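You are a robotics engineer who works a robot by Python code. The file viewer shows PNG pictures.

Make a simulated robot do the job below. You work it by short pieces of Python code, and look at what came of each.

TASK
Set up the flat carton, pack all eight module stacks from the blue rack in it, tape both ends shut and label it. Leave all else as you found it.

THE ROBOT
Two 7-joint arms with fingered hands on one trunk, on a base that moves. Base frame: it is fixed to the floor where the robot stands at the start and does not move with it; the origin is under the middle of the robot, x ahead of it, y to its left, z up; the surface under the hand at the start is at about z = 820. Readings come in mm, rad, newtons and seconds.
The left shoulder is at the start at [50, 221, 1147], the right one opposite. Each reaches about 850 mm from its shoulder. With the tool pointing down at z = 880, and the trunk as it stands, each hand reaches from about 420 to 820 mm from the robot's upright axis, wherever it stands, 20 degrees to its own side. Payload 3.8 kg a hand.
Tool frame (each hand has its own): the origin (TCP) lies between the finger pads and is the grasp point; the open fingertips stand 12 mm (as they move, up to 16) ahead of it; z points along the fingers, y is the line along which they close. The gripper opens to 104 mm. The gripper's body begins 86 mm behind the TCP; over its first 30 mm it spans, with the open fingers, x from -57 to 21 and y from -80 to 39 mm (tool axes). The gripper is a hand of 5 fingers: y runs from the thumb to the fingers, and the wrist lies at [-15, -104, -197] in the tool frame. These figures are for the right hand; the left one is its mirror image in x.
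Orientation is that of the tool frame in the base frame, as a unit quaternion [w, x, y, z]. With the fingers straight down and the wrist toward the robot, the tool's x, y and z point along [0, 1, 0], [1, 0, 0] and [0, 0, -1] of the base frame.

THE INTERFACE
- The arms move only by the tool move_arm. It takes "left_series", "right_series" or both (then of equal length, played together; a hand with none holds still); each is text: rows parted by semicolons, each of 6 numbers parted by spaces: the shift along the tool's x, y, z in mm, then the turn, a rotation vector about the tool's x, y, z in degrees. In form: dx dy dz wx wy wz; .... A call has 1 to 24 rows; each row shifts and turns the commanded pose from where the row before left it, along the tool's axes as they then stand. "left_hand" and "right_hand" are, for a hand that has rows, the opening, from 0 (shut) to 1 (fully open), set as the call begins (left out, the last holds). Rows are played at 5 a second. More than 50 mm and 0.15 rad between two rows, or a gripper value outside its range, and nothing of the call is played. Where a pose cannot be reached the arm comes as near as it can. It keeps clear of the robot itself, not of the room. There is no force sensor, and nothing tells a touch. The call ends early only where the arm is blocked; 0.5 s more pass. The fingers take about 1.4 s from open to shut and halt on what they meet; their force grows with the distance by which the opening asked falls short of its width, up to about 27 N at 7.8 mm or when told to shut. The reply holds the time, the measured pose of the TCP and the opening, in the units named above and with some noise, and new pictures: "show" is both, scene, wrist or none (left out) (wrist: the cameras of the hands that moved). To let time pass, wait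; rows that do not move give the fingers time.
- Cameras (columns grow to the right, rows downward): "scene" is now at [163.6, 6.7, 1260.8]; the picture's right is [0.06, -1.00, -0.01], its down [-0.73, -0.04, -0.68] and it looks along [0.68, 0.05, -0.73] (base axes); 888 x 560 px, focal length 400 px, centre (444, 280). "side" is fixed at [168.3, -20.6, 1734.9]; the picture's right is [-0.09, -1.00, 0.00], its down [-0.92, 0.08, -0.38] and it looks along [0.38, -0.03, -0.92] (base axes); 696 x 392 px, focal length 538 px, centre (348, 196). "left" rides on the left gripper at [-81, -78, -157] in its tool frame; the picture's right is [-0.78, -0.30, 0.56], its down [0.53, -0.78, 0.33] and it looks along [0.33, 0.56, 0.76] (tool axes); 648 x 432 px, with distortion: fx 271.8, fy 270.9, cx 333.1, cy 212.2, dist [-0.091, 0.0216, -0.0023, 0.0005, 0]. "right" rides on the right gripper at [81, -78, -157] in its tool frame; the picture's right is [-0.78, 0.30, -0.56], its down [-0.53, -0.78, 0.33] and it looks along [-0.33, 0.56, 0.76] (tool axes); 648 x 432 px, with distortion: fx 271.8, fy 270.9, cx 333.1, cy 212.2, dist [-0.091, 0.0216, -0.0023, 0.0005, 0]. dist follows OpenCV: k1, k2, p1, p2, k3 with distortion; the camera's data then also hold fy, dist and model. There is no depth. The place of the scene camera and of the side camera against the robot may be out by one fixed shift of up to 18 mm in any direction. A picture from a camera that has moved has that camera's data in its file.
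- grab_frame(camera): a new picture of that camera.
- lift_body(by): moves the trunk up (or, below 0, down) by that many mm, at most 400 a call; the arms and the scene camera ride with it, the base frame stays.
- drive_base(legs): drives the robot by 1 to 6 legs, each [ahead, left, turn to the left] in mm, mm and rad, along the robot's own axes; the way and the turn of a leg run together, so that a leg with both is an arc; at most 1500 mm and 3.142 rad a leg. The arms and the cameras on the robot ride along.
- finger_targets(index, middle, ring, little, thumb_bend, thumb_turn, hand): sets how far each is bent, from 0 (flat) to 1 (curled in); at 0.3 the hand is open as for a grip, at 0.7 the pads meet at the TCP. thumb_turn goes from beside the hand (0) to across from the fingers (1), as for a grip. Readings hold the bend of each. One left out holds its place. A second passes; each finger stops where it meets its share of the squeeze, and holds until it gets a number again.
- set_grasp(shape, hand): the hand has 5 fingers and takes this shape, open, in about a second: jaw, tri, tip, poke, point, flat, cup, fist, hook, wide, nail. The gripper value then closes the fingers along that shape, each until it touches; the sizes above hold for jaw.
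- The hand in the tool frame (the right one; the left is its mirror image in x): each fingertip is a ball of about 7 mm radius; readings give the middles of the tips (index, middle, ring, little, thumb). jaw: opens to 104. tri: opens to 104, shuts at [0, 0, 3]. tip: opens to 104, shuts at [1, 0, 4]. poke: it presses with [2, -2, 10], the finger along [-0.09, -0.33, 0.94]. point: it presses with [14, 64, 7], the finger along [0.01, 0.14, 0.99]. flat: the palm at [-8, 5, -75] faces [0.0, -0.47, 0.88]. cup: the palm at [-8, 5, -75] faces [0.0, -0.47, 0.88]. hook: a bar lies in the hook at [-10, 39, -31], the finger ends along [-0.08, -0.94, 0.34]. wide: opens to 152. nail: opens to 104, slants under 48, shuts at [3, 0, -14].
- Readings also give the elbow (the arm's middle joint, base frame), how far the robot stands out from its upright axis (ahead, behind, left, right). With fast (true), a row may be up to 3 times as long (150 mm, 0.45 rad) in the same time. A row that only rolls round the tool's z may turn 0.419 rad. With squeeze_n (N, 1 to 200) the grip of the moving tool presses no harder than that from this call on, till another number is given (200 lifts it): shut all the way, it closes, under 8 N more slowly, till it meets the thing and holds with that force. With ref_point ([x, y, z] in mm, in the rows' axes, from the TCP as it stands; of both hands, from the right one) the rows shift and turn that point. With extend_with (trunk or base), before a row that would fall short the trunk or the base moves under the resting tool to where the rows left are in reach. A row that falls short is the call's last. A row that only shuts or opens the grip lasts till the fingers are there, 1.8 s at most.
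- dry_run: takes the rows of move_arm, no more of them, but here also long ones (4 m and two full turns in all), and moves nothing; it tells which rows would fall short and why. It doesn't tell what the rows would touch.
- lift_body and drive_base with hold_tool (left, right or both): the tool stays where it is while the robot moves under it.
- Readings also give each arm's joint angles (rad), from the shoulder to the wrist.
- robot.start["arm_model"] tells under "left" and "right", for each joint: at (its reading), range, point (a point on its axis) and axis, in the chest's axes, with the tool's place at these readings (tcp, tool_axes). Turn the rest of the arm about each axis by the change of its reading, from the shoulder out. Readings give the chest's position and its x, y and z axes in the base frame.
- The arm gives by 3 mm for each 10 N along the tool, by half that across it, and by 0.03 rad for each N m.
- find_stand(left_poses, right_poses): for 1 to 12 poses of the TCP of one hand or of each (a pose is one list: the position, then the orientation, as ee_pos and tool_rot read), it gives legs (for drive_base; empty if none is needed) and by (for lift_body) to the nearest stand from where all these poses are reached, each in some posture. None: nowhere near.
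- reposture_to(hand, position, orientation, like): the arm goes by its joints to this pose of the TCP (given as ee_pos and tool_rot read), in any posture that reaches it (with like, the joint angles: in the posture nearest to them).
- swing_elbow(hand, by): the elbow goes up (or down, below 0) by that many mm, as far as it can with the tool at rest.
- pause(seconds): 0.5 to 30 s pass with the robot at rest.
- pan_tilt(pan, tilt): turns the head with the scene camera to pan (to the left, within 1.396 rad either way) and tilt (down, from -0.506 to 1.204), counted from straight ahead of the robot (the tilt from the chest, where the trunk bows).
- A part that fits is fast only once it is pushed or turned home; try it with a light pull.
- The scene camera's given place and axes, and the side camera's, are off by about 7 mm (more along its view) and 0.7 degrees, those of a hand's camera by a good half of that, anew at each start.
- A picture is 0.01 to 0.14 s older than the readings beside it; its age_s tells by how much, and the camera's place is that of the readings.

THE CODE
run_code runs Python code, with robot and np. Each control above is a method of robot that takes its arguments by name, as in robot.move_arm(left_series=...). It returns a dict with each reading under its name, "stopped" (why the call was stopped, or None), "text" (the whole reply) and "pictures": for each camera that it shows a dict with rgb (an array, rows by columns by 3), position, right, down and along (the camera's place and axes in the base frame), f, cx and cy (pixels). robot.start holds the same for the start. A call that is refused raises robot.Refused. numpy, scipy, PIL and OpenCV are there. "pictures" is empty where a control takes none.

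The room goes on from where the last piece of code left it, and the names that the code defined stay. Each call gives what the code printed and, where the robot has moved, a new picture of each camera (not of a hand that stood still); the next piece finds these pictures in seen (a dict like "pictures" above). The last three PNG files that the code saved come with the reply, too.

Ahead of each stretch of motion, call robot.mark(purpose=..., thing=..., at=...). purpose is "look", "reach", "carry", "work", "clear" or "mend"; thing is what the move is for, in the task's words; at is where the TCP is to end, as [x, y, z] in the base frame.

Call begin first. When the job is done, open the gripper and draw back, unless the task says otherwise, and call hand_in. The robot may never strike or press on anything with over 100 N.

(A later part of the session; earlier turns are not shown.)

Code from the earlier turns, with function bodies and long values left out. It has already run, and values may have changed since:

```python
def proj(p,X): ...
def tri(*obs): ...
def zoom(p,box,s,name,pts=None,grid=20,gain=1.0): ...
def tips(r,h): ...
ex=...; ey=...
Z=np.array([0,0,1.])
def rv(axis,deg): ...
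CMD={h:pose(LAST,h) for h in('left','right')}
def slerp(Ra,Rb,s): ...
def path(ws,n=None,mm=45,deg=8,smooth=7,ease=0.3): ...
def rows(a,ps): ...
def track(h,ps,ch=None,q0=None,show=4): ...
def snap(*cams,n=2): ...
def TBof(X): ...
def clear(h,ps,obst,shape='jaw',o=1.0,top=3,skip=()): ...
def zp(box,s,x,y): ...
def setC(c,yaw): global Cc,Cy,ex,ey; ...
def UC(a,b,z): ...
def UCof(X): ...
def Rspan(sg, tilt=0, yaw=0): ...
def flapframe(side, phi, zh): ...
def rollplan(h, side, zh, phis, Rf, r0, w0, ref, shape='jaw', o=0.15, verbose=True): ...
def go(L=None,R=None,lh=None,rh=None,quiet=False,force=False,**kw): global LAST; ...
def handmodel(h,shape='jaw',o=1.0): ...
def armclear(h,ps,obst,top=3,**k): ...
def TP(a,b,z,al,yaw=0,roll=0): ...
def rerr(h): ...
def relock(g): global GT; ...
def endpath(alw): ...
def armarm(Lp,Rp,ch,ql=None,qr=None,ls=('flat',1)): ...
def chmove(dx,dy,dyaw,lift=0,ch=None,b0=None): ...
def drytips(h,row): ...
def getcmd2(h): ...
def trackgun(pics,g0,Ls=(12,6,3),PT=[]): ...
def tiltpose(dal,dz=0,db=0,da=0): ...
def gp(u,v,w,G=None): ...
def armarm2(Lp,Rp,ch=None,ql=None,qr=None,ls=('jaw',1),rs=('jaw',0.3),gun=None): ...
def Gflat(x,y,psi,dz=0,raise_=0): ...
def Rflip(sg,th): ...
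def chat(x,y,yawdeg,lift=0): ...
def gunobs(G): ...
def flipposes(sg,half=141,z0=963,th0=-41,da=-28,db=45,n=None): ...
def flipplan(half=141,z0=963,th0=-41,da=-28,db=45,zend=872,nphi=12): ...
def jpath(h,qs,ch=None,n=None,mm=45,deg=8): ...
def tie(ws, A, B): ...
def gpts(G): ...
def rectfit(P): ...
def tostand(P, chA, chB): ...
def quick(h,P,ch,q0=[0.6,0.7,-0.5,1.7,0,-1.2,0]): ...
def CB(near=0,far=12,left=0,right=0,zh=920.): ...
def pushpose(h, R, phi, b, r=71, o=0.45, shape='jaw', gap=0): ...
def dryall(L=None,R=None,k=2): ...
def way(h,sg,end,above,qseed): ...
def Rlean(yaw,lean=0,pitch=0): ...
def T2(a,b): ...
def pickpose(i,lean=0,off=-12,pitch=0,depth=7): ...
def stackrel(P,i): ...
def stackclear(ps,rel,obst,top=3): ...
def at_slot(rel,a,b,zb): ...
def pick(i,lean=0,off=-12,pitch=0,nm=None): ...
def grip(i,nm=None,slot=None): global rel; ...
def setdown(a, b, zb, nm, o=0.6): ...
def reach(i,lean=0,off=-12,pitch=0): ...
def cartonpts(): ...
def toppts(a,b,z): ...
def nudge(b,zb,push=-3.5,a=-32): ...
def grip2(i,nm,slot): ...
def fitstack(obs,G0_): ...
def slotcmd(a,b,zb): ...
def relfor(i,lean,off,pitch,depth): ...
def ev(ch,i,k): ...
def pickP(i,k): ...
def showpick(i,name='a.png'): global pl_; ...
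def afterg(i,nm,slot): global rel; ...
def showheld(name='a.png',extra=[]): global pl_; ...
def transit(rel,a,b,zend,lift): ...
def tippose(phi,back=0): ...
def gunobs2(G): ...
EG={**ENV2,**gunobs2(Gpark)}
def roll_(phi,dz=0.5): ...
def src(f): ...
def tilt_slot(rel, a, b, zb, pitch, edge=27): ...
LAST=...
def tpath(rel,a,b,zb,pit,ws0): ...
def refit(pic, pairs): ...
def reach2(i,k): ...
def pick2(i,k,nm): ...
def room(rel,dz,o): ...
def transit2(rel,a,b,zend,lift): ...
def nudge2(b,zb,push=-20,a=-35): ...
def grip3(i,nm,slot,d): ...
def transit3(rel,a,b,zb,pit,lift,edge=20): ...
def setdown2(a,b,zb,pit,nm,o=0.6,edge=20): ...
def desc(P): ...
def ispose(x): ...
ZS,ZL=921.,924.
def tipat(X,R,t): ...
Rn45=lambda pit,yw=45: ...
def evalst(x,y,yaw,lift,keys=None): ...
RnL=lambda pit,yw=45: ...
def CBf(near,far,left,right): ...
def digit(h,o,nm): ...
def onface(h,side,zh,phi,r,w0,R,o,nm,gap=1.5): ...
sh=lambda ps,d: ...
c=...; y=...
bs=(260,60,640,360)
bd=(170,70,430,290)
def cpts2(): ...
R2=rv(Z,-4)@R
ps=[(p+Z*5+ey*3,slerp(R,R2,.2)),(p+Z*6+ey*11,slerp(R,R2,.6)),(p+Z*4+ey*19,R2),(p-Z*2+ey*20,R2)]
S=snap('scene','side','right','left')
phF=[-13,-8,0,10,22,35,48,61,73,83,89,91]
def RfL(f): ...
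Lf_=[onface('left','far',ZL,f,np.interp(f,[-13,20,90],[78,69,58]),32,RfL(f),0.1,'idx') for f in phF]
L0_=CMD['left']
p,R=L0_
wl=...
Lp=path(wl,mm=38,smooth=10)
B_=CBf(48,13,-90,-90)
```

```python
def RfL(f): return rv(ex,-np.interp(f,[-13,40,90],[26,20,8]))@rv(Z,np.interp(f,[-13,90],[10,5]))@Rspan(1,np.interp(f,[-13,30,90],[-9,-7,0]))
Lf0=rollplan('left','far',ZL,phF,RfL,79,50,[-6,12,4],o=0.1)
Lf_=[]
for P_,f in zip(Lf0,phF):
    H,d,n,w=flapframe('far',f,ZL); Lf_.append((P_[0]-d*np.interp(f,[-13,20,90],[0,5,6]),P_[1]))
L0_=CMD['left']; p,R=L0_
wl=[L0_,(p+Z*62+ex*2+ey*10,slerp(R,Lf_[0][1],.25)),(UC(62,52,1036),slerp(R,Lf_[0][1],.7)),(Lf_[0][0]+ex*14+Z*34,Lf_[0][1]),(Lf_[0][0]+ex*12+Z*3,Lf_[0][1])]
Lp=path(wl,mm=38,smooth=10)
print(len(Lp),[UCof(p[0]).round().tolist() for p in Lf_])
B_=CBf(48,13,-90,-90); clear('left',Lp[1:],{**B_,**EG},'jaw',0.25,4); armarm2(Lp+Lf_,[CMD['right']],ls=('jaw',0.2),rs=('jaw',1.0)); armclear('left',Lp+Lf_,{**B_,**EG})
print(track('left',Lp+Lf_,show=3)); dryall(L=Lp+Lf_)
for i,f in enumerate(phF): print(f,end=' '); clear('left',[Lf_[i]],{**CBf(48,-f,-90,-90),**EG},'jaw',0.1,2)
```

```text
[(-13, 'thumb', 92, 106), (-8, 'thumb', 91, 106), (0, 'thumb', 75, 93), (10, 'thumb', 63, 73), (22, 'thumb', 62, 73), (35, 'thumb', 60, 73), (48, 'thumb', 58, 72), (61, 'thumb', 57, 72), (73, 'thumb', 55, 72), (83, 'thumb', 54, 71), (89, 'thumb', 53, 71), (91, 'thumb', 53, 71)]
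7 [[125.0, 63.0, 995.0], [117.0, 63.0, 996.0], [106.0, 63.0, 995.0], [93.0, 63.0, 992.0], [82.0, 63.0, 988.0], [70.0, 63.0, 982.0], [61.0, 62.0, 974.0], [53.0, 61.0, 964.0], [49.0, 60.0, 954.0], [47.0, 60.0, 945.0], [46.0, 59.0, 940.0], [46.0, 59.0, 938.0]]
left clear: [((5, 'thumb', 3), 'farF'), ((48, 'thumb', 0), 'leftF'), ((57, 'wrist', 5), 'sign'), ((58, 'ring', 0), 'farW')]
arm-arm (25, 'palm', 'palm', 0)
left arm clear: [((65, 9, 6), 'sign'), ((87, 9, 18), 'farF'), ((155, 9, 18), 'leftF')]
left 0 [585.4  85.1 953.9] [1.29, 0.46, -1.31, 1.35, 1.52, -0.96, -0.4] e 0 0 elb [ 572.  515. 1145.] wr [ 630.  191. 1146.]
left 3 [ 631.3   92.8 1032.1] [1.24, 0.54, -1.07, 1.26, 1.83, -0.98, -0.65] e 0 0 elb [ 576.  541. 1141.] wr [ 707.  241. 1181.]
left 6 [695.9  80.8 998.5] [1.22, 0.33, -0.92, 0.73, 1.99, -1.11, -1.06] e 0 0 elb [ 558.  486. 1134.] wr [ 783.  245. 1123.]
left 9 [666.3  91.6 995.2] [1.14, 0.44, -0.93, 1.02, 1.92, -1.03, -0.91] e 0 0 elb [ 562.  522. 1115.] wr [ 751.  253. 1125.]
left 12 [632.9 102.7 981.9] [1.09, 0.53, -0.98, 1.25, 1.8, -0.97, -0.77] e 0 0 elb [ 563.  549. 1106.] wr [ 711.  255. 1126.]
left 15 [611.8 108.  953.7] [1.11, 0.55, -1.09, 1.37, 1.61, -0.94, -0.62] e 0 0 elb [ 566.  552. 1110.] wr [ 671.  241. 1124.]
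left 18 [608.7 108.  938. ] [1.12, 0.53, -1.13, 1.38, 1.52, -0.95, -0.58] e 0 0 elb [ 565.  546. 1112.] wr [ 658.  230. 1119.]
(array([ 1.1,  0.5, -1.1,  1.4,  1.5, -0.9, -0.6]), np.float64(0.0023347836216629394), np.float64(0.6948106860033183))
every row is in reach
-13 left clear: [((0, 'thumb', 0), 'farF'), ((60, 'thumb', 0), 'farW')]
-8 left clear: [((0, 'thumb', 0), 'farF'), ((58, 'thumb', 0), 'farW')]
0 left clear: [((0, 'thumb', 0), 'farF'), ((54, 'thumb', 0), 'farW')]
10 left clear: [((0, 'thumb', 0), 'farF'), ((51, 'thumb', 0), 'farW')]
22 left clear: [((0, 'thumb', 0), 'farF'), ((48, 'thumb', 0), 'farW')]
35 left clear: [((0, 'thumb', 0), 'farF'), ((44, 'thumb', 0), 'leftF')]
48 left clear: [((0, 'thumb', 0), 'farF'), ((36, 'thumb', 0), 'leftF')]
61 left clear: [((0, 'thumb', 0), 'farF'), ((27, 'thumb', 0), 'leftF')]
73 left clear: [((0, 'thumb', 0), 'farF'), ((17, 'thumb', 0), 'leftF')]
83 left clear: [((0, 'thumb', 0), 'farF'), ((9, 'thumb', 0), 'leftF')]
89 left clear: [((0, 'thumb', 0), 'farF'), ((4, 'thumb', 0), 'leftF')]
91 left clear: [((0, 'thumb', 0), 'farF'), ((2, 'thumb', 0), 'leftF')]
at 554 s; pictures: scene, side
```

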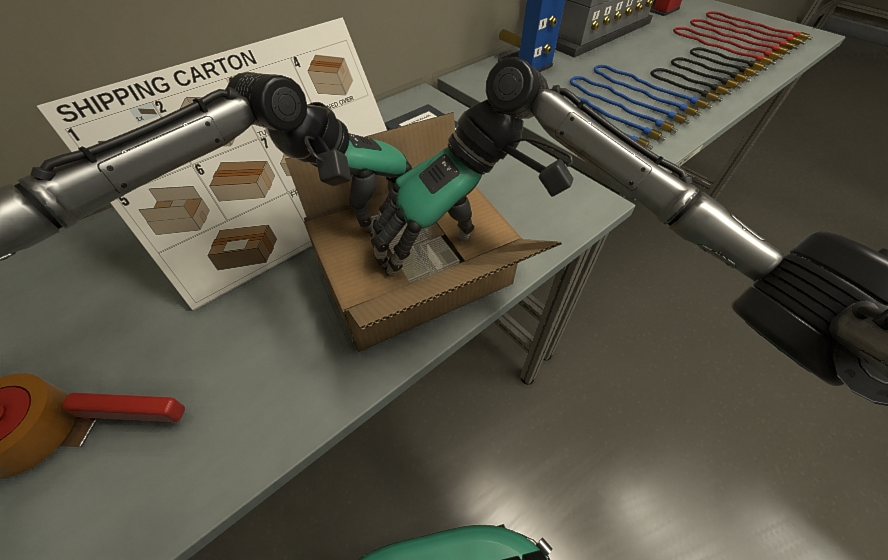

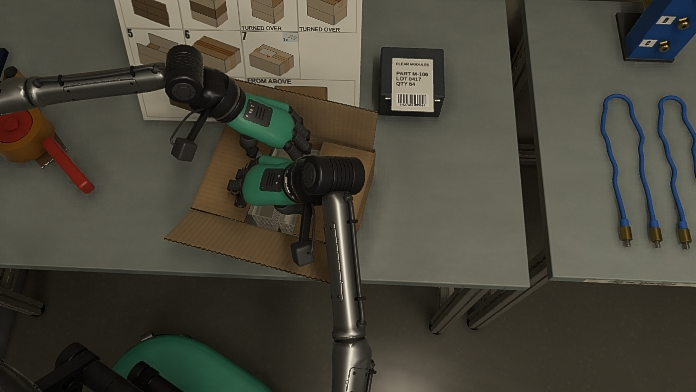

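```python
def RfL(f): return rv(ex,-np.interp(f,[-13,40,90],[27,20,8]))@rv(Z,np.interp(f,[-13,90],[0,3]))@Rspan(1,np.interp(f,[-13,30,90],[-9,-7,0]))
Lf0=rollplan('left','far',ZL,phF,RfL,84,40,[-6,12,4],o=0.1)
Lf_=[]
for P_,f in zip(Lf0,phF):
    H,d,n,w=flapframe('far',f,ZL); Lf_.append((P_[0]-d*np.interp(f,[-13,20,90],[0,5,6]),P_[1]))
wl=[L0_,(p+Z*64+ex*0+ey*10,slerp(R,Lf_[0][1],.25)),(UC(60,48,1046),slerp(R,Lf_[0][1],.7)),(Lf_[0][0]+ex*14+Z*40,Lf_[0][1]),(Lf_[0][0]+ex*11+Z*3,Lf_[0][1])]
Lp=path(wl,mm=36,smooth=10)
print(len(Lp),[UCof(p[0]).round().tolist() for p in Lf_])
B_=CBf(48,13,-90,-90); clear('left',Lp[1:],{**B_,**EG},'jaw',0.25,4); armarm2(Lp+Lf_,[CMD['right']],ls=('jaw',0.2),rs=('jaw',1.0)); armclear('left',Lp+Lf_,{**B_,**EG})
print(track('left',Lp+Lf_,show=4)); t=robot.dry_run(left_series=rows(CMD['left'],Lp+Lf_))['text']; print(t[:200])
if t.startswith('every row'):
    robot.mark(purpose='reach',thing='carton top far long flap',at=[float(x) for x in Lf_[0][0]])
    go(L=Lp,lh=0.1,quiet=True)
    robot.mark(purpose='work',thing='carton top far long flap',at=[float(x) for x in Lf_[-1][0]])
    go(L=Lf_[:5])
    print(UCof(tips(LAST,'left')).round().tolist(),UCof(tips(LAST,'right')).round().tolist())
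    S=snap('scene','side','right','left')
    zoom(S[0],(260,60,640,360),3,'c.png',pts=proj(S[0],cpts2())); zoom(S[1],(150,70,410,290),4,'b.png',pts=proj(S[1],cpts2()))
```

```text
[(-13, 'idx', 92, 40), (-8, 'idx', 83, 40), (0, 'idx', 82, 40), (10, 'idx', 81, 40), (22, 'idx', 80, 40), (35, 'thumb', 67, 63), (48, 'thumb', 66, 62), (61, 'thumb', 64, 62), (73, 'thumb', 63, 62), (83, 'thumb', 61, 61), (89, 'thumb', 61, 61), (91, 'thumb', 60, 61)]
8 [[126.0, 52.0, 1001.0], [118.0, 52.0, 1002.0], [107.0, 52.0, 1002.0], [93.0, 52.0, 1000.0], [78.0, 53.0, 995.0], [65.0, 52.0, 988.0], [54.0, 52.0, 979.0], [46.0, 51.0, 967.0], [41.0, 51.0, 956.0], [39.0, 50.0, 946.0], [38.0, 50.0, 940.0], [38.0, 50.0, 938.0]]
left clear: [((10, 'idx', 6), 'farF'), ((43, 'thumb', 0), 'leftF'), ((48, 'wrist', 6), 'sign'), ((55, 'ring', 0), 'farW')]
arm-arm (23, 'palm', 'palm', 0)
left arm clear: [((56, 9, 7), 'sign'), ((85, 9, 19), 'farF'), ((152, 9, 19), 'leftF')]
left 0 [584.5  84.9 951.7] [1.29, 0.45, -1.31, 1.35, 1.52, -0.96, -0.42] e 0 0 elb [ 571.  513. 1145.] wr [ 629.  189. 1144.]
left 4 [ 642.8   85.1 1044.2] [1.26, 0.45, -1.02, 1.08, 1.93, -1.1, -0.88] e 0 0 elb [ 572.  515. 1146.] wr [ 734.  232. 1187.]
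left 8 [ 681.7   74.3 1001.1] [1.27, 0.24, -0.89, 0.58, 2.0, -1.24, -1.26] e 0 0 elb [ 551.  460. 1145.] wr [ 785.  229. 1125.]
left 12 [637.   90.7 994.9] [1.13, 0.44, -0.94, 1.09, 1.87, -1.09, -0.95] e 0 0 elb [ 561.  520. 1113.] wr [ 730.  239. 1134.]
left 16 [601.3 101.3 955.8] [1.11, 0.52, -1.08, 1.36, 1.61, -0.97, -0.67] e 0 0 elb [ 563.  544. 1108.] wr [ 666.  231. 1126.]
left 19 [598.2 101.4 937.9] [1.12, 0.51, -1.13, 1.37, 1.51, -0.96, -0.6] e 0 0 elb [ 563.  539. 1109.] wr [ 651.  222. 1119.]
(array([ 1.1,  0.5, -1.1,  1.4,  1.5, -1. , -0.6]), np.float64(0.051219855707108734), np.float64(0.3131314678765927))
every row is in reach
left fingertips at the last pose, as now bent (base frame): [[583.0, 72.0, 940.0], [599.0, 67.0, 939.0], [615.0, 62.0, 943.0], [629.0, 59.0, 955.0], [604.0, 125.0, 933.0]]
left [636.7  85.9 997.3] err [-0.3 -4.8  2.4] 0.5deg w 10.3 q [1.17, 0.46, -1.02, 1.09, 1.94, -1.04, -0.96] elb [566.0, 521.0, 1123.0]
right [496.2  84.  927.5] err [0.9 0.2 0.8] 0.4deg w 93.2 q [0.87, 0.52, -0.79, 1.53, 1.46, -1.47, -1.25] elb [130.0, 3.0, 1065.0]
t 561.6 stopped None chest [137.1, 429.4, 1232.0] base [144.9, 424.0, -0.629]
[[73.0, 35.0, 1000.0], [90.0, 35.0, 997.0], [107.0, 35.0, 999.0], [124.0, 38.0, 1009.0], [79.0, 59.0, 989.0]] [[-60.0, 57.0, 924.0], [-43.0, 59.0, 925.0], [-27.0, 59.0, 932.0], [-14.0, 58.0, 954.0], [-51.0, -58.0, 926.0]]
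at 563 s; pictures: scene, left, side, c.png, b.png
```

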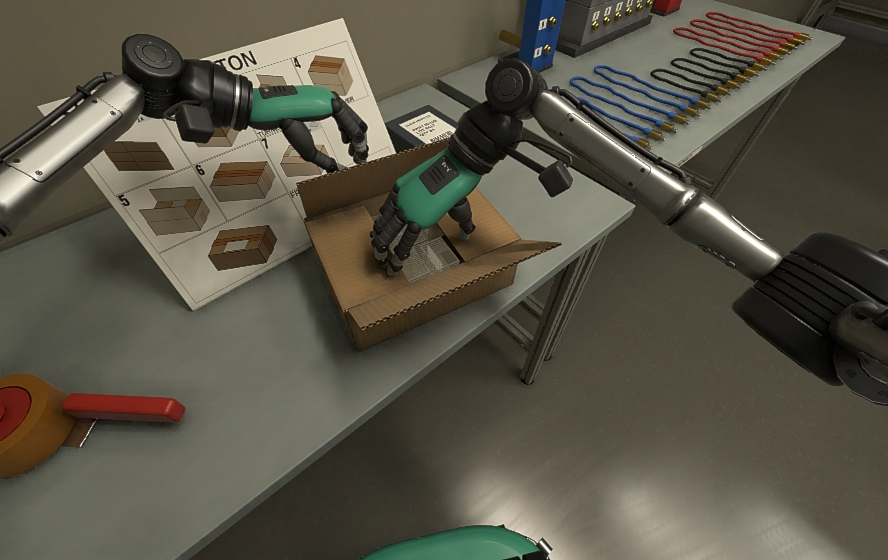

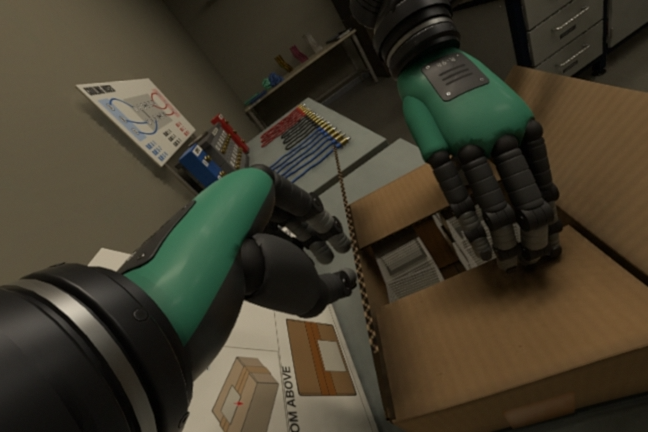

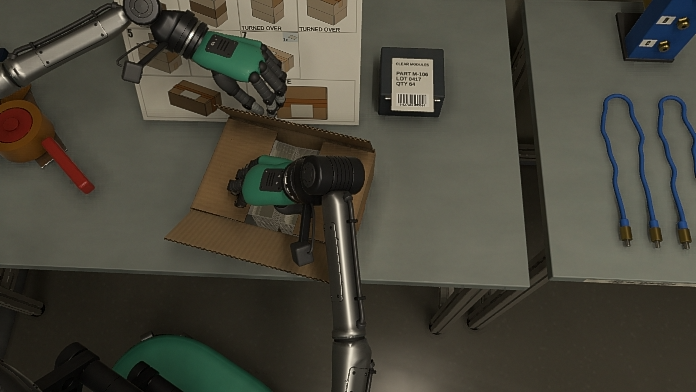

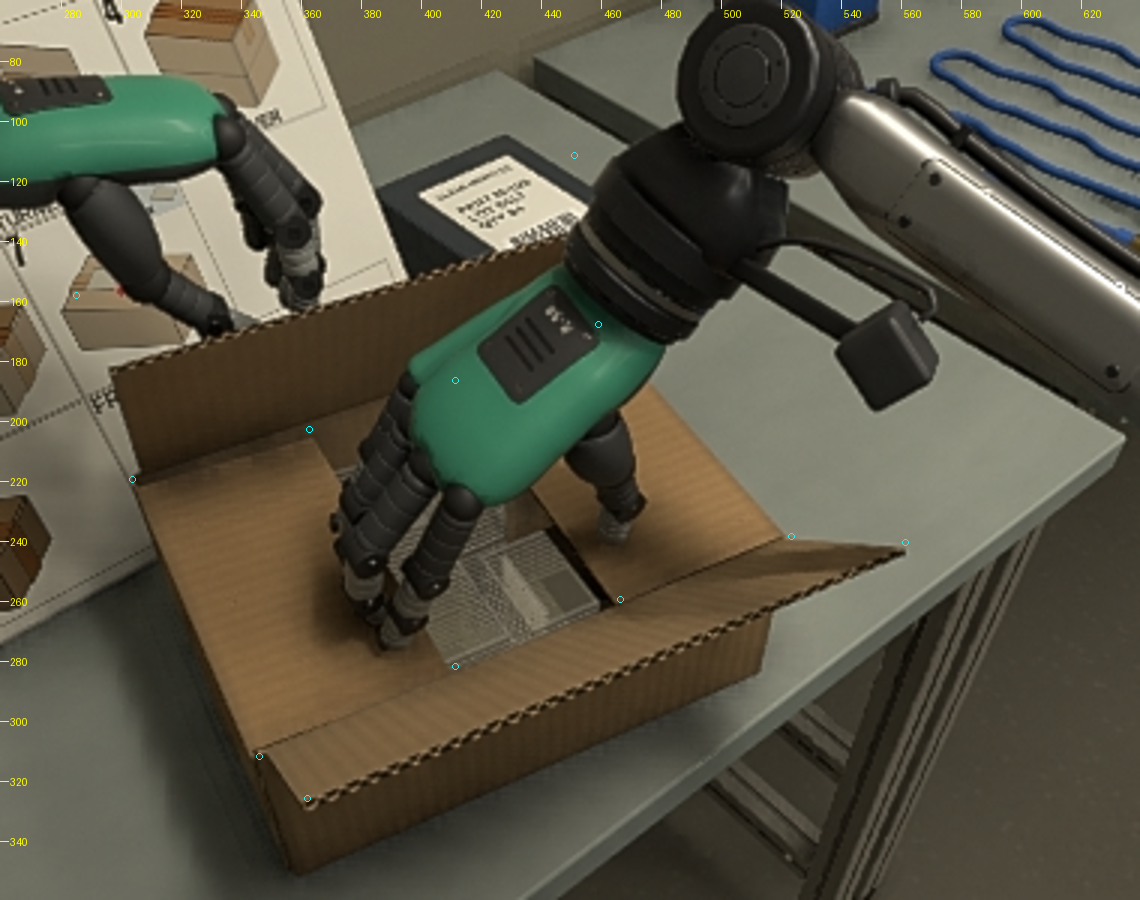

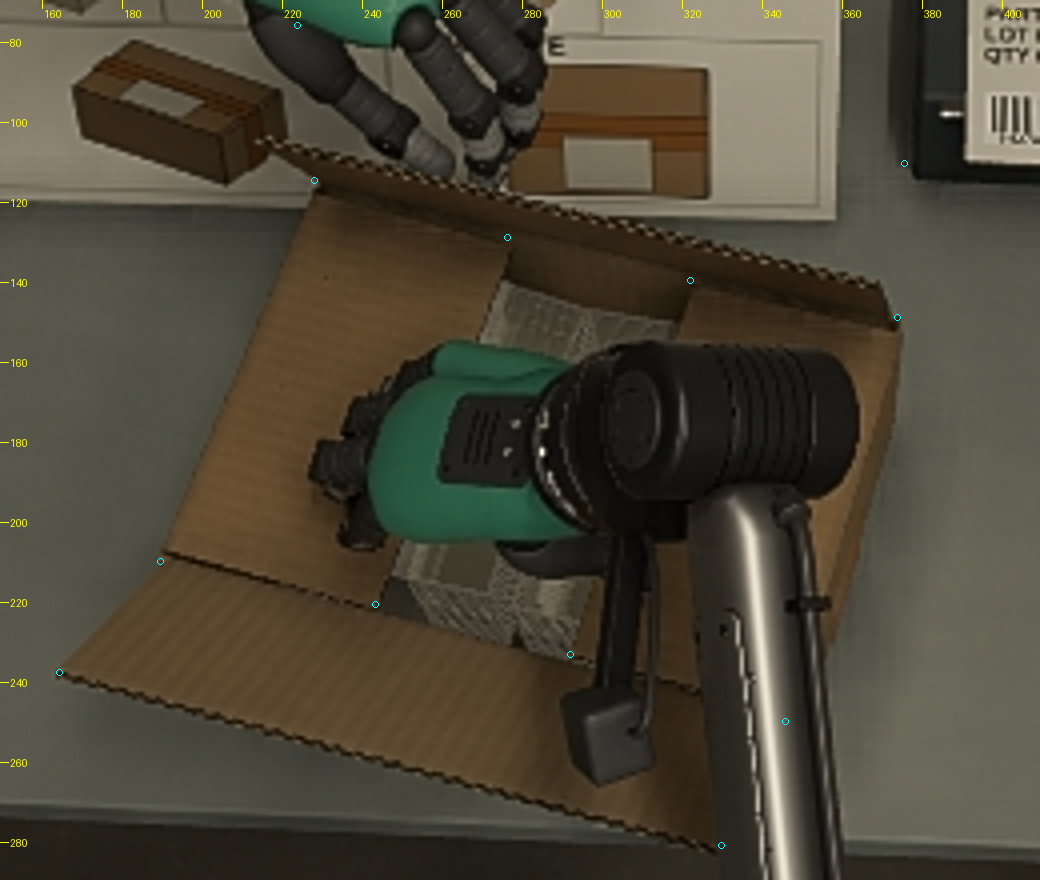

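```python
def rollplan2(h,side,zh,phis,Rf,r0,w0,o,dig,verbose=True):
    S_,N_=handmodel(h,'jaw',o); k=[i for i,n in enumerate(N_) if n in dig]; S_=S_[k]; ref=S_[-1,:3]
    fine=np.unique(np.concatenate([np.arange(phis[0],phis[-1],1.0),phis])); out=[]; c=None; log=[]
    for f in fine:
        H,d,n,w=flapframe(side,f,zh); R=Rf(f)
        p=H+d*r0+w*w0+n*9-R@ref if c is None else H+d*cr+w*cw+n*1.5-R@c
        W=p+S_[:,:3]@R.T-H; rr=W@d; over=np.maximum(np.maximum(rr-90,-rr),0); m=np.where(over<S_[:,3])[0]
        hg=(W@n)[m]-np.sqrt(S_[m,3]**2-over[m]**2); j=m[hg.argmin()]; p=p+n*(1.5-hg.min())
        c=S_[j,:3]-R.T@n*S_[j,3]; Wc=p+R@c-H; cr,cw=Wc@d,Wc@w
        if f in phis: out.append((p,R)); log.append((int(f),int(j),round(cr),round(cw)))
    if verbose: print(log)
    return out
phN=[-49,-42,-30,-16,-2,12,26,40,54,67,78,86,90]
def RfN(f): return Rn45(np.interp(f,[-49,-10,45,90],[28,18,6,0]),np.interp(f,[-49,90],[42,48]))
Nf=rollplan2('right','near',ZL,phN,RfN,76,-62,0.45,('thumb',))
print([UCof(p[0]).round().tolist() for p in Nf])
R0_=CMD['right']; p,R=R0_
H,d,n,w=flapframe('near',-49,ZL)
wr=[R0_,(p+Z*50-ex*14-ey*4,slerp(R,Nf[0][1],.08)),(UC(-105,-24,1018),slerp(R,Nf[0][1],.5)),(Nf[0][0]+d*30+n*2+Z*8,slerp(R,Nf[0][1],.95)),(Nf[0][0]+d*6+n*7,Nf[0][1])]
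Rp=path(wr,mm=30,smooth=8); print(len(Rp))
for i,P_ in enumerate(Rp): print(i,UCof(P_[0]).round(),end=' '); clear('right',[P_],CBf(49,-90,-90,-90),'jaw',max(0.45,1-0.14*(i+1)),2)
for i,f in enumerate(phN): print(f,end=' '); clear('right',[Nf[i]],CBf(-f,-90,-90,-90),'jaw',0.45,3)
armarm2([Lf_[-1]],Rp+Nf,ls=('jaw',0.1),rs=('jaw',0.45))
print(track('right',Rp+Nf,show=4)); dryall(R=Rp+Nf)
```

```text
[(-49, 4, 96, -68), (-42, 5, 85, -65), (-30, 6, 74, -62), (-16, 6, 72, -62), (-2, 6, 71, -62), (12, 6, 69, -62), (26, 6, 68, -62), (40, 6, 66, -62), (54, 6, 64, -61), (67, 6, 63, -61), (78, 6, 62, -61), (86, 6, 61, -61), (90, 6, 60, -61)]
[[-140.0, -39.0, 977.0], [-133.0, -39.0, 985.0], [-119.0, -39.0, 994.0], [-102.0, -39.0, 1001.0], [-84.0, -39.0, 1003.0], [-66.0, -39.0, 1002.0], [-50.0, -40.0, 996.0], [-35.0, -40.0, 987.0], [-23.0, -40.0, 975.0], [-15.0, -40.0, 962.0], [-11.0, -40.0, 950.0], [-9.0, -40.0, 941.0], [-9.0, -40.0, 937.0]]
9
0 [-58.  -3. 946.] right clear: [((13, 'idx', 0), 'leftF'), ((13, 'thumb', 0), 'rightF')]
1 [-66.  -5. 969.] right clear: [((35, 'idx', 0), 'leftF'), ((35, 'thumb', 0), 'rightF')]
2 [-78. -11. 989.] right clear: [((43, 'thumb', 0), 'nearF'), ((52, 'thumb', 0), 'nearW')]
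3 [ -93.  -18. 1005.] right clear: [((42, 'thumb', 0), 'nearF'), ((65, 'thumb', 0), 'nearW')]
4 [-109.  -25. 1015.] right clear: [((37, 'thumb', 0), 'nearF'), ((78, 'thumb', 0), 'nearW')]
5 [-129.  -30. 1012.] right clear: [((18, 'thumb', 0), 'nearF'), ((84, 'thumb', 0), 'nearW')]
6 [-148.  -35. 1007.] right clear: [((5, 'thumb', 0), 'nearF'), ((87, 'idx', 0), 'nearW')]
7 [-157.  -38.  994.] right clear: [((5, 'thumb', 0), 'nearF'), ((80, 'mid', 0), 'nearW')]
8 [-149.  -39.  976.] right clear: [((7, 'idx', 0), 'nearF'), ((60, 'mid', 0), 'nearW')]
-49 right clear: [((0, 'thumb', 0), 'nearF'), ((57, 'idx', 0), 'nearW'), ((64, 'mid', 0), 'rightF')]
-42 right clear: [((0, 'thumb', 0), 'nearF'), ((60, 'idx', 0), 'nearW'), ((68, 'mid', 0), 'rightF')]
-30 right clear: [((0, 'thumb', 0), 'nearF'), ((65, 'thumb', 0), 'nearW'), ((70, 'thumb', 0), 'rightF')]
-16 right clear: [((0, 'thumb', 0), 'nearF'), ((63, 'thumb', 0), 'nearW'), ((68, 'thumb', 0), 'rightF')]
-2 right clear: [((0, 'thumb', 0), 'nearF'), ((62, 'thumb', 0), 'nearW'), ((66, 'thumb', 0), 'rightF')]
12 right clear: [((0, 'thumb', 0), 'nearF'), ((60, 'thumb', 0), 'nearW'), ((63, 'thumb', 0), 'rightF')]
26 right clear: [((0, 'thumb', 0), 'nearF'), ((58, 'thumb', 0), 'rightF'), ((59, 'thumb', 0), 'nearW')]
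40 right clear: [((0, 'thumb', 0), 'nearF'), ((50, 'thumb', 0), 'rightF'), ((54, 'mid', 0), 'farF')]
54 right clear: [((0, 'thumb', 0), 'nearF'), ((39, 'thumb', 0), 'rightF'), ((40, 'idx', 0), 'farF')]
67 right clear: [((0, 'thumb', 0), 'nearF'), ((26, 'idx', 0), 'farF'), ((27, 'thumb', 0), 'rightF')]
78 right clear: [((0, 'thumb', 0), 'nearF'), ((14, 'idx', 0), 'farF'), ((16, 'thumb', 0), 'rightF')]
86 right clear: [((0, 'thumb', 0), 'nearF'), ((4, 'idx', 0), 'farF'), ((7, 'thumb', 0), 'rightF')]
90 right clear: [((0, 'idx', 0), 'farF'), ((0, 'thumb', 0), 'nearF'), ((3, 'thumb', 0), 'rightF')]
arm-arm (18, 'mid', 'mid', 20)
right 0 [489.7  84.2 945.9] [0.88, 0.56, -0.77, 1.59, 1.48, -1.47, -1.19] e 0 0 elb [ 121.   -3. 1068.] wr [ 442.  -11. 1143.]
right 4 [ 434.9   80.6 1015.2] [0.63, 0.9, -0.54, 2.1, 1.46, -1.17, -0.79] e 0 0 elb [  10.  -24. 1081.] wr [ 319.    5. 1191.]
right 8 [392.   80.9 976.1] [0.04, 1.2, -0.31, 2.4, 1.04, -0.61, -0.37] e 0 0 elb [ -99.   -5. 1114.] wr [ 226.   47. 1123.]
right 12 [ 436.6   64.6 1000.9] [0.46, 0.96, -0.48, 2.22, 1.14, -0.98, -0.36] e 0 0 elb [ -23.  -15. 1076.] wr [ 291.   25. 1166.]
right 16 [499.4  41.6 986.6] [0.78, 0.69, -0.66, 1.84, 1.17, -1.23, -0.35] e 0 0 elb [  77.  -14. 1068.] wr [ 388.   -7. 1174.]
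right 20 [523.6  32.3 941. ] [0.85, 0.59, -0.74, 1.61, 1.15, -1.24, -0.38] e 0 0 elb [ 110.   -4. 1065.] wr [ 431.  -21. 1138.]
right 21 [523.9  32.1 936.6] [0.85, 0.58, -0.75, 1.59, 1.15, -1.23, -0.38] e 0 0 elb [ 112.   -4. 1065.] wr [ 433.  -22. 1134.]
(array([ 0.8,  0.6, -0.8,  1.6,  1.2, -1.2, -0.4]), np.float64(0.0041257681719413615), np.float64(0.08061579306648659))
every row is in reach
at 565 s; pictures: scene, side
```

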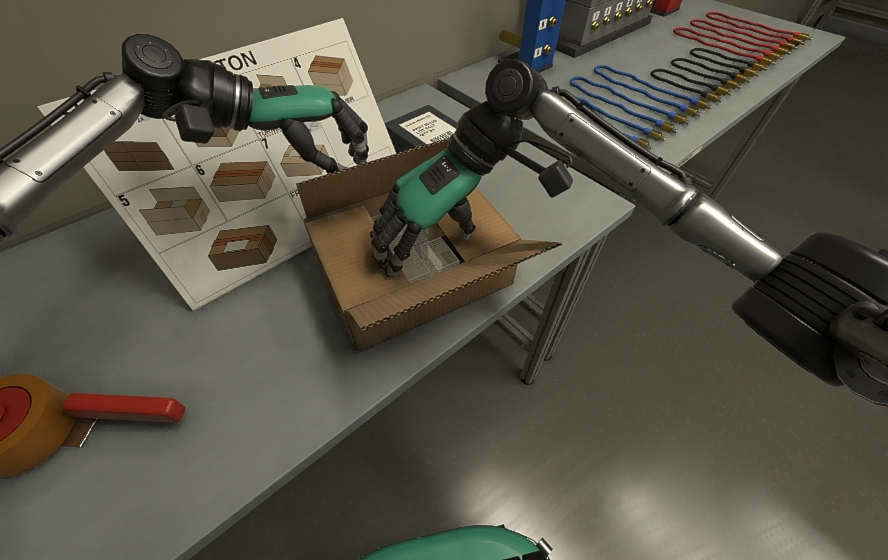

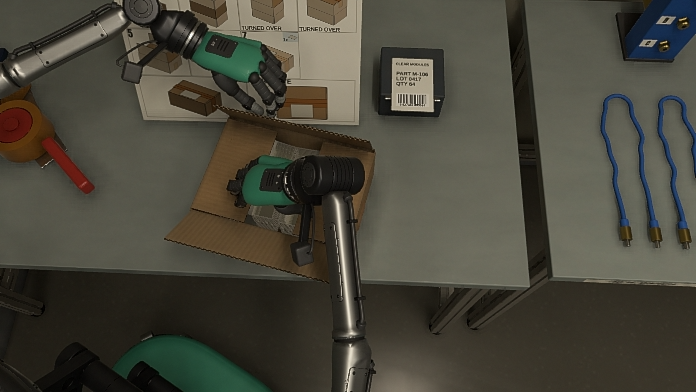

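```python
Nf=rollplan2('right','near',ZL,phN,RfN,76,-68,0.55,('thumb',))
wr=[R0_,(p+Z*50-ex*12-ey*4,slerp(R,Nf[0][1],.08)),(UC(-102,-24,1020),slerp(R,Nf[0][1],.5)),(Nf[0][0]+d*30+n*7+Z*9,slerp(R,Nf[0][1],.95)),(Nf[0][0]+d*6+n*8,Nf[0][1])]
Rp=path(wr,mm=30,smooth=8); print(len(Rp))
for i,P_ in enumerate(Rp[4:]): clear('right',[P_],CBf(49,-90,-90,-90),'jaw',0.55,1)
Lrest=[(P_[0]+ey*2-Z*dz,P_[1]) for P_,dz in zip(Lf_[5:],(1,1.5,2,2.5,3,3.5,4))]
armarm2([Lrest[-1]],Rp+Nf,ls=('jaw',0.1),rs=('jaw',0.55))
robot.mark(purpose='work',thing='carton top far long flap',at=[float(x) for x in Lrest[-1][0]])
go(L=Lrest[:3],quiet=True)
robot.mark(purpose='reach',thing='carton top near long flap',at=[float(x) for x in Rp[-1][0]])
go(L=Lrest[3:]+[Lrest[-1]]*(len(Rp)-4),R=Rp,rh=0.55)
print(UCof(tips(LAST,'left')).round().tolist(),UCof(tips(LAST,'right')).round().tolist())
S=snap('scene','side','right','left')
zoom(S[0],(260,60,640,360),3,'c.png',pts=proj(S[0],cpts2())); zoom(S[1],(150,70,410,290),4,'b.png',pts=proj(S[1],cpts2()))
```

```text
[(-49, 4, 96, -72), (-42, 4, 95, -72), (-30, 5, 83, -70), (-16, 6, 72, -68), (-2, 6, 70, -68), (12, 6, 69, -68), (26, 6, 67, -68), (40, 6, 66, -68), (54, 6, 64, -67), (67, 6, 63, -67), (78, 6, 61, -67), (86, 6, 60, -67), (90, 6, 60, -67)]
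9
right clear: [((38, 'thumb', 0), 'nearF')]
right clear: [((17, 'thumb', 0), 'nearF')]
right clear: [((3, 'thumb', 0), 'nearF')]
right clear: [((8, 'thumb', 0), 'nearF')]
right clear: [((9, 'thumb', 0), 'nearF')]
arm-arm (18, 'mid', 'mid', 21)
left [596.4  98.7 939.8] err [-2.5 -4.6  5.9] 0.4deg w 10.4 q [1.2, 0.53, -1.25, 1.38, 1.6, -0.89, -0.58] elb [568.0, 540.0, 1125.0]
right [393.5  76.  973.8] err [ 0.4 -2.5 -2.2] 0.2deg w 56.7 q [0.0, 1.13, -0.25, 2.38, 1.06, -0.66, -0.44] elb [-100.0, 9.0, 1098.0]
t 569.4 stopped None chest [138.3, 430.5, 1232.5] base [144.9, 424.1, -0.629]
[[32.0, 33.0, 938.0], [49.0, 35.0, 937.0], [66.0, 35.0, 941.0], [81.0, 36.0, 953.0], [34.0, 60.0, 935.0]] [[-128.0, -13.0, 979.0], [-117.0, -24.0, 985.0], [-106.0, -34.0, 995.0], [-101.0, -42.0, 1011.0], [-166.0, -69.0, 961.0]]
at 569 s; pictures: scene, right, left, side, c.png, b.png
```

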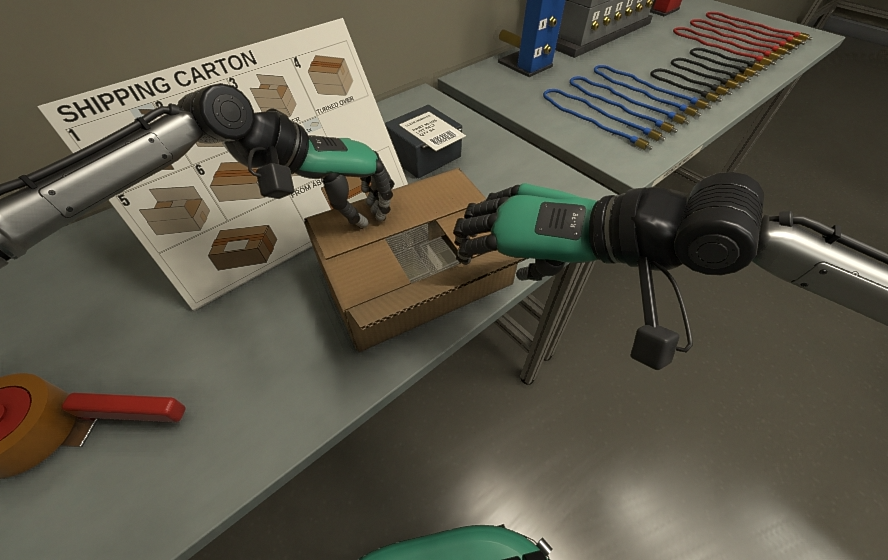

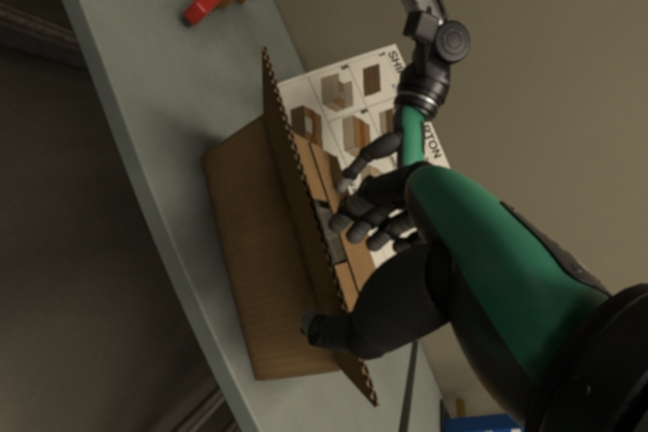

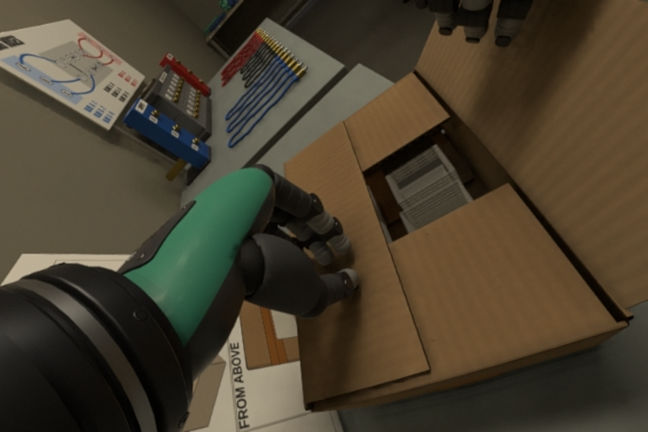

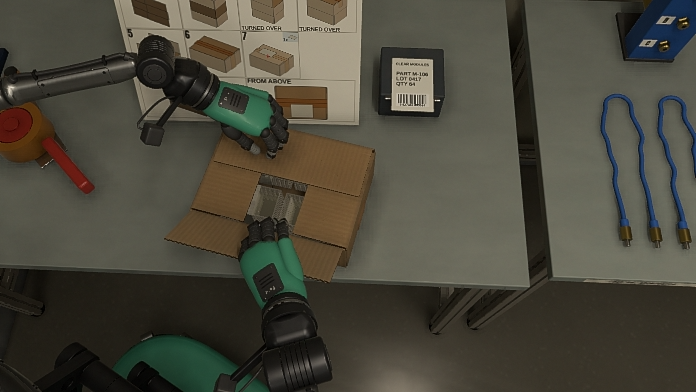

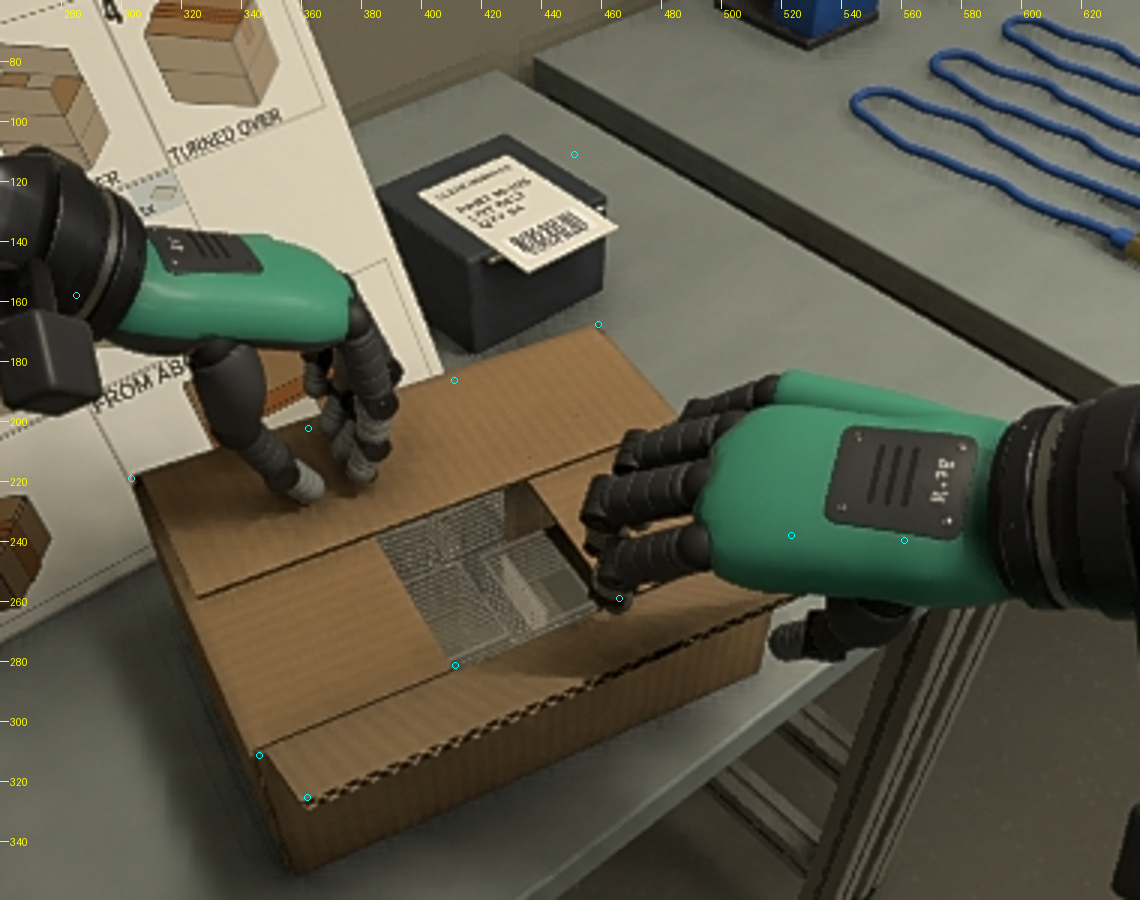

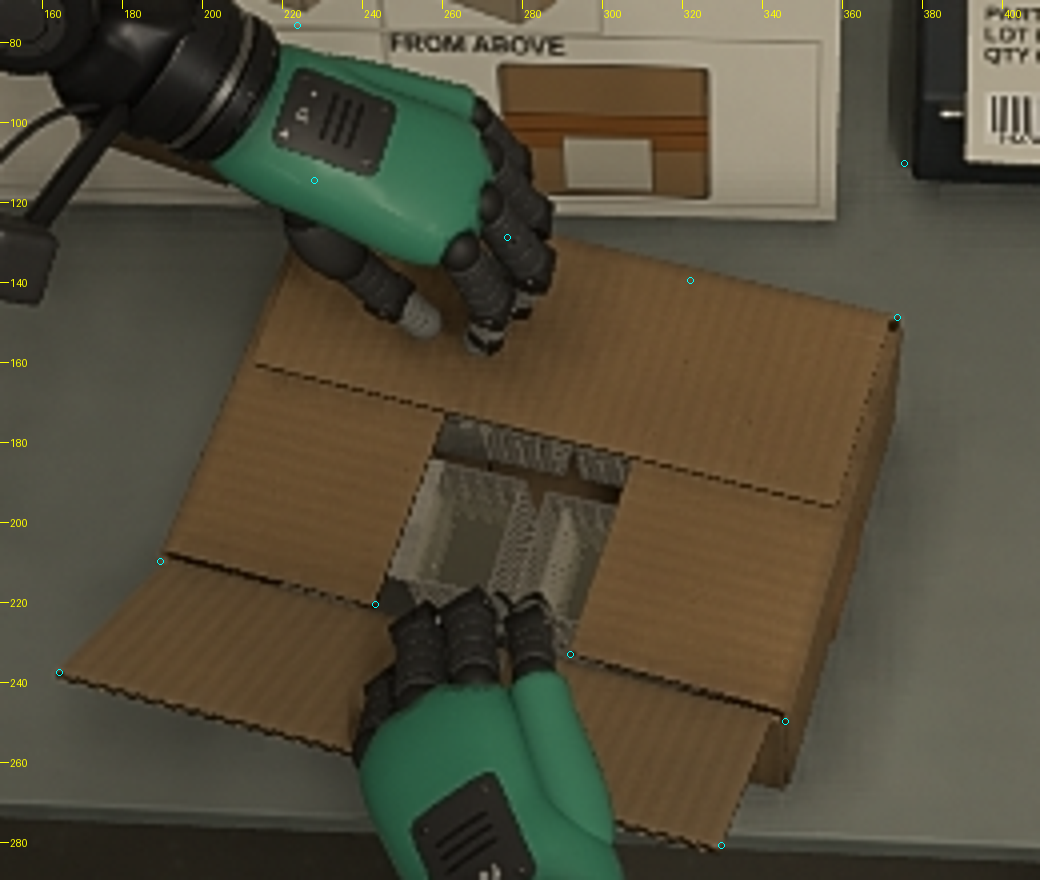

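```python
robot.mark(purpose='work',thing='carton top near long flap',at=[float(x) for x in Nf[-1][0]])
Nf2=sh(Nf,Z*1+ey*2)
go(R=Nf2[:7])
print(UCof(tips(LAST,'left')).round().tolist(),UCof(tips(LAST,'right')).round().tolist())
S=snap('scene','side','right','left')
zoom(S[0],(260,60,640,360),3,'c.png',pts=proj(S[0],cpts2()[4:])); zoom(S[1],(150,70,410,290),4,'b.png',pts=proj(S[1],cpts2()[4:]))
```

```text
left [596.7  99.  939.2] err [-2.2 -4.3  5.3] 0.4deg w 9.7 q [1.2, 0.53, -1.25, 1.38, 1.6, -0.89, -0.58] elb [573.0, 539.0, 1126.0]
right [489.1  44.1 994.9] err [-0.1 -1.3 -2.2] 0.7deg w 57.1 q [0.71, 0.72, -0.59, 1.92, 1.15, -1.23, -0.37] elb [61.0, -9.0, 1063.0]
t 571.3 stopped None chest [138.3, 430.8, 1232.5] base [144.9, 424.1, -0.631]
[[32.0, 34.0, 937.0], [49.0, 35.0, 937.0], [66.0, 36.0, 941.0], [81.0, 36.0, 953.0], [38.0, 58.0, 934.0]] [[-25.0, -12.0, 994.0], [-13.0, -24.0, 997.0], [-1.0, -35.0, 1002.0], [9.0, -44.0, 1016.0], [-69.0, -68.0, 988.0]]
at 571 s; pictures: scene, right, side, c.png, b.png
```

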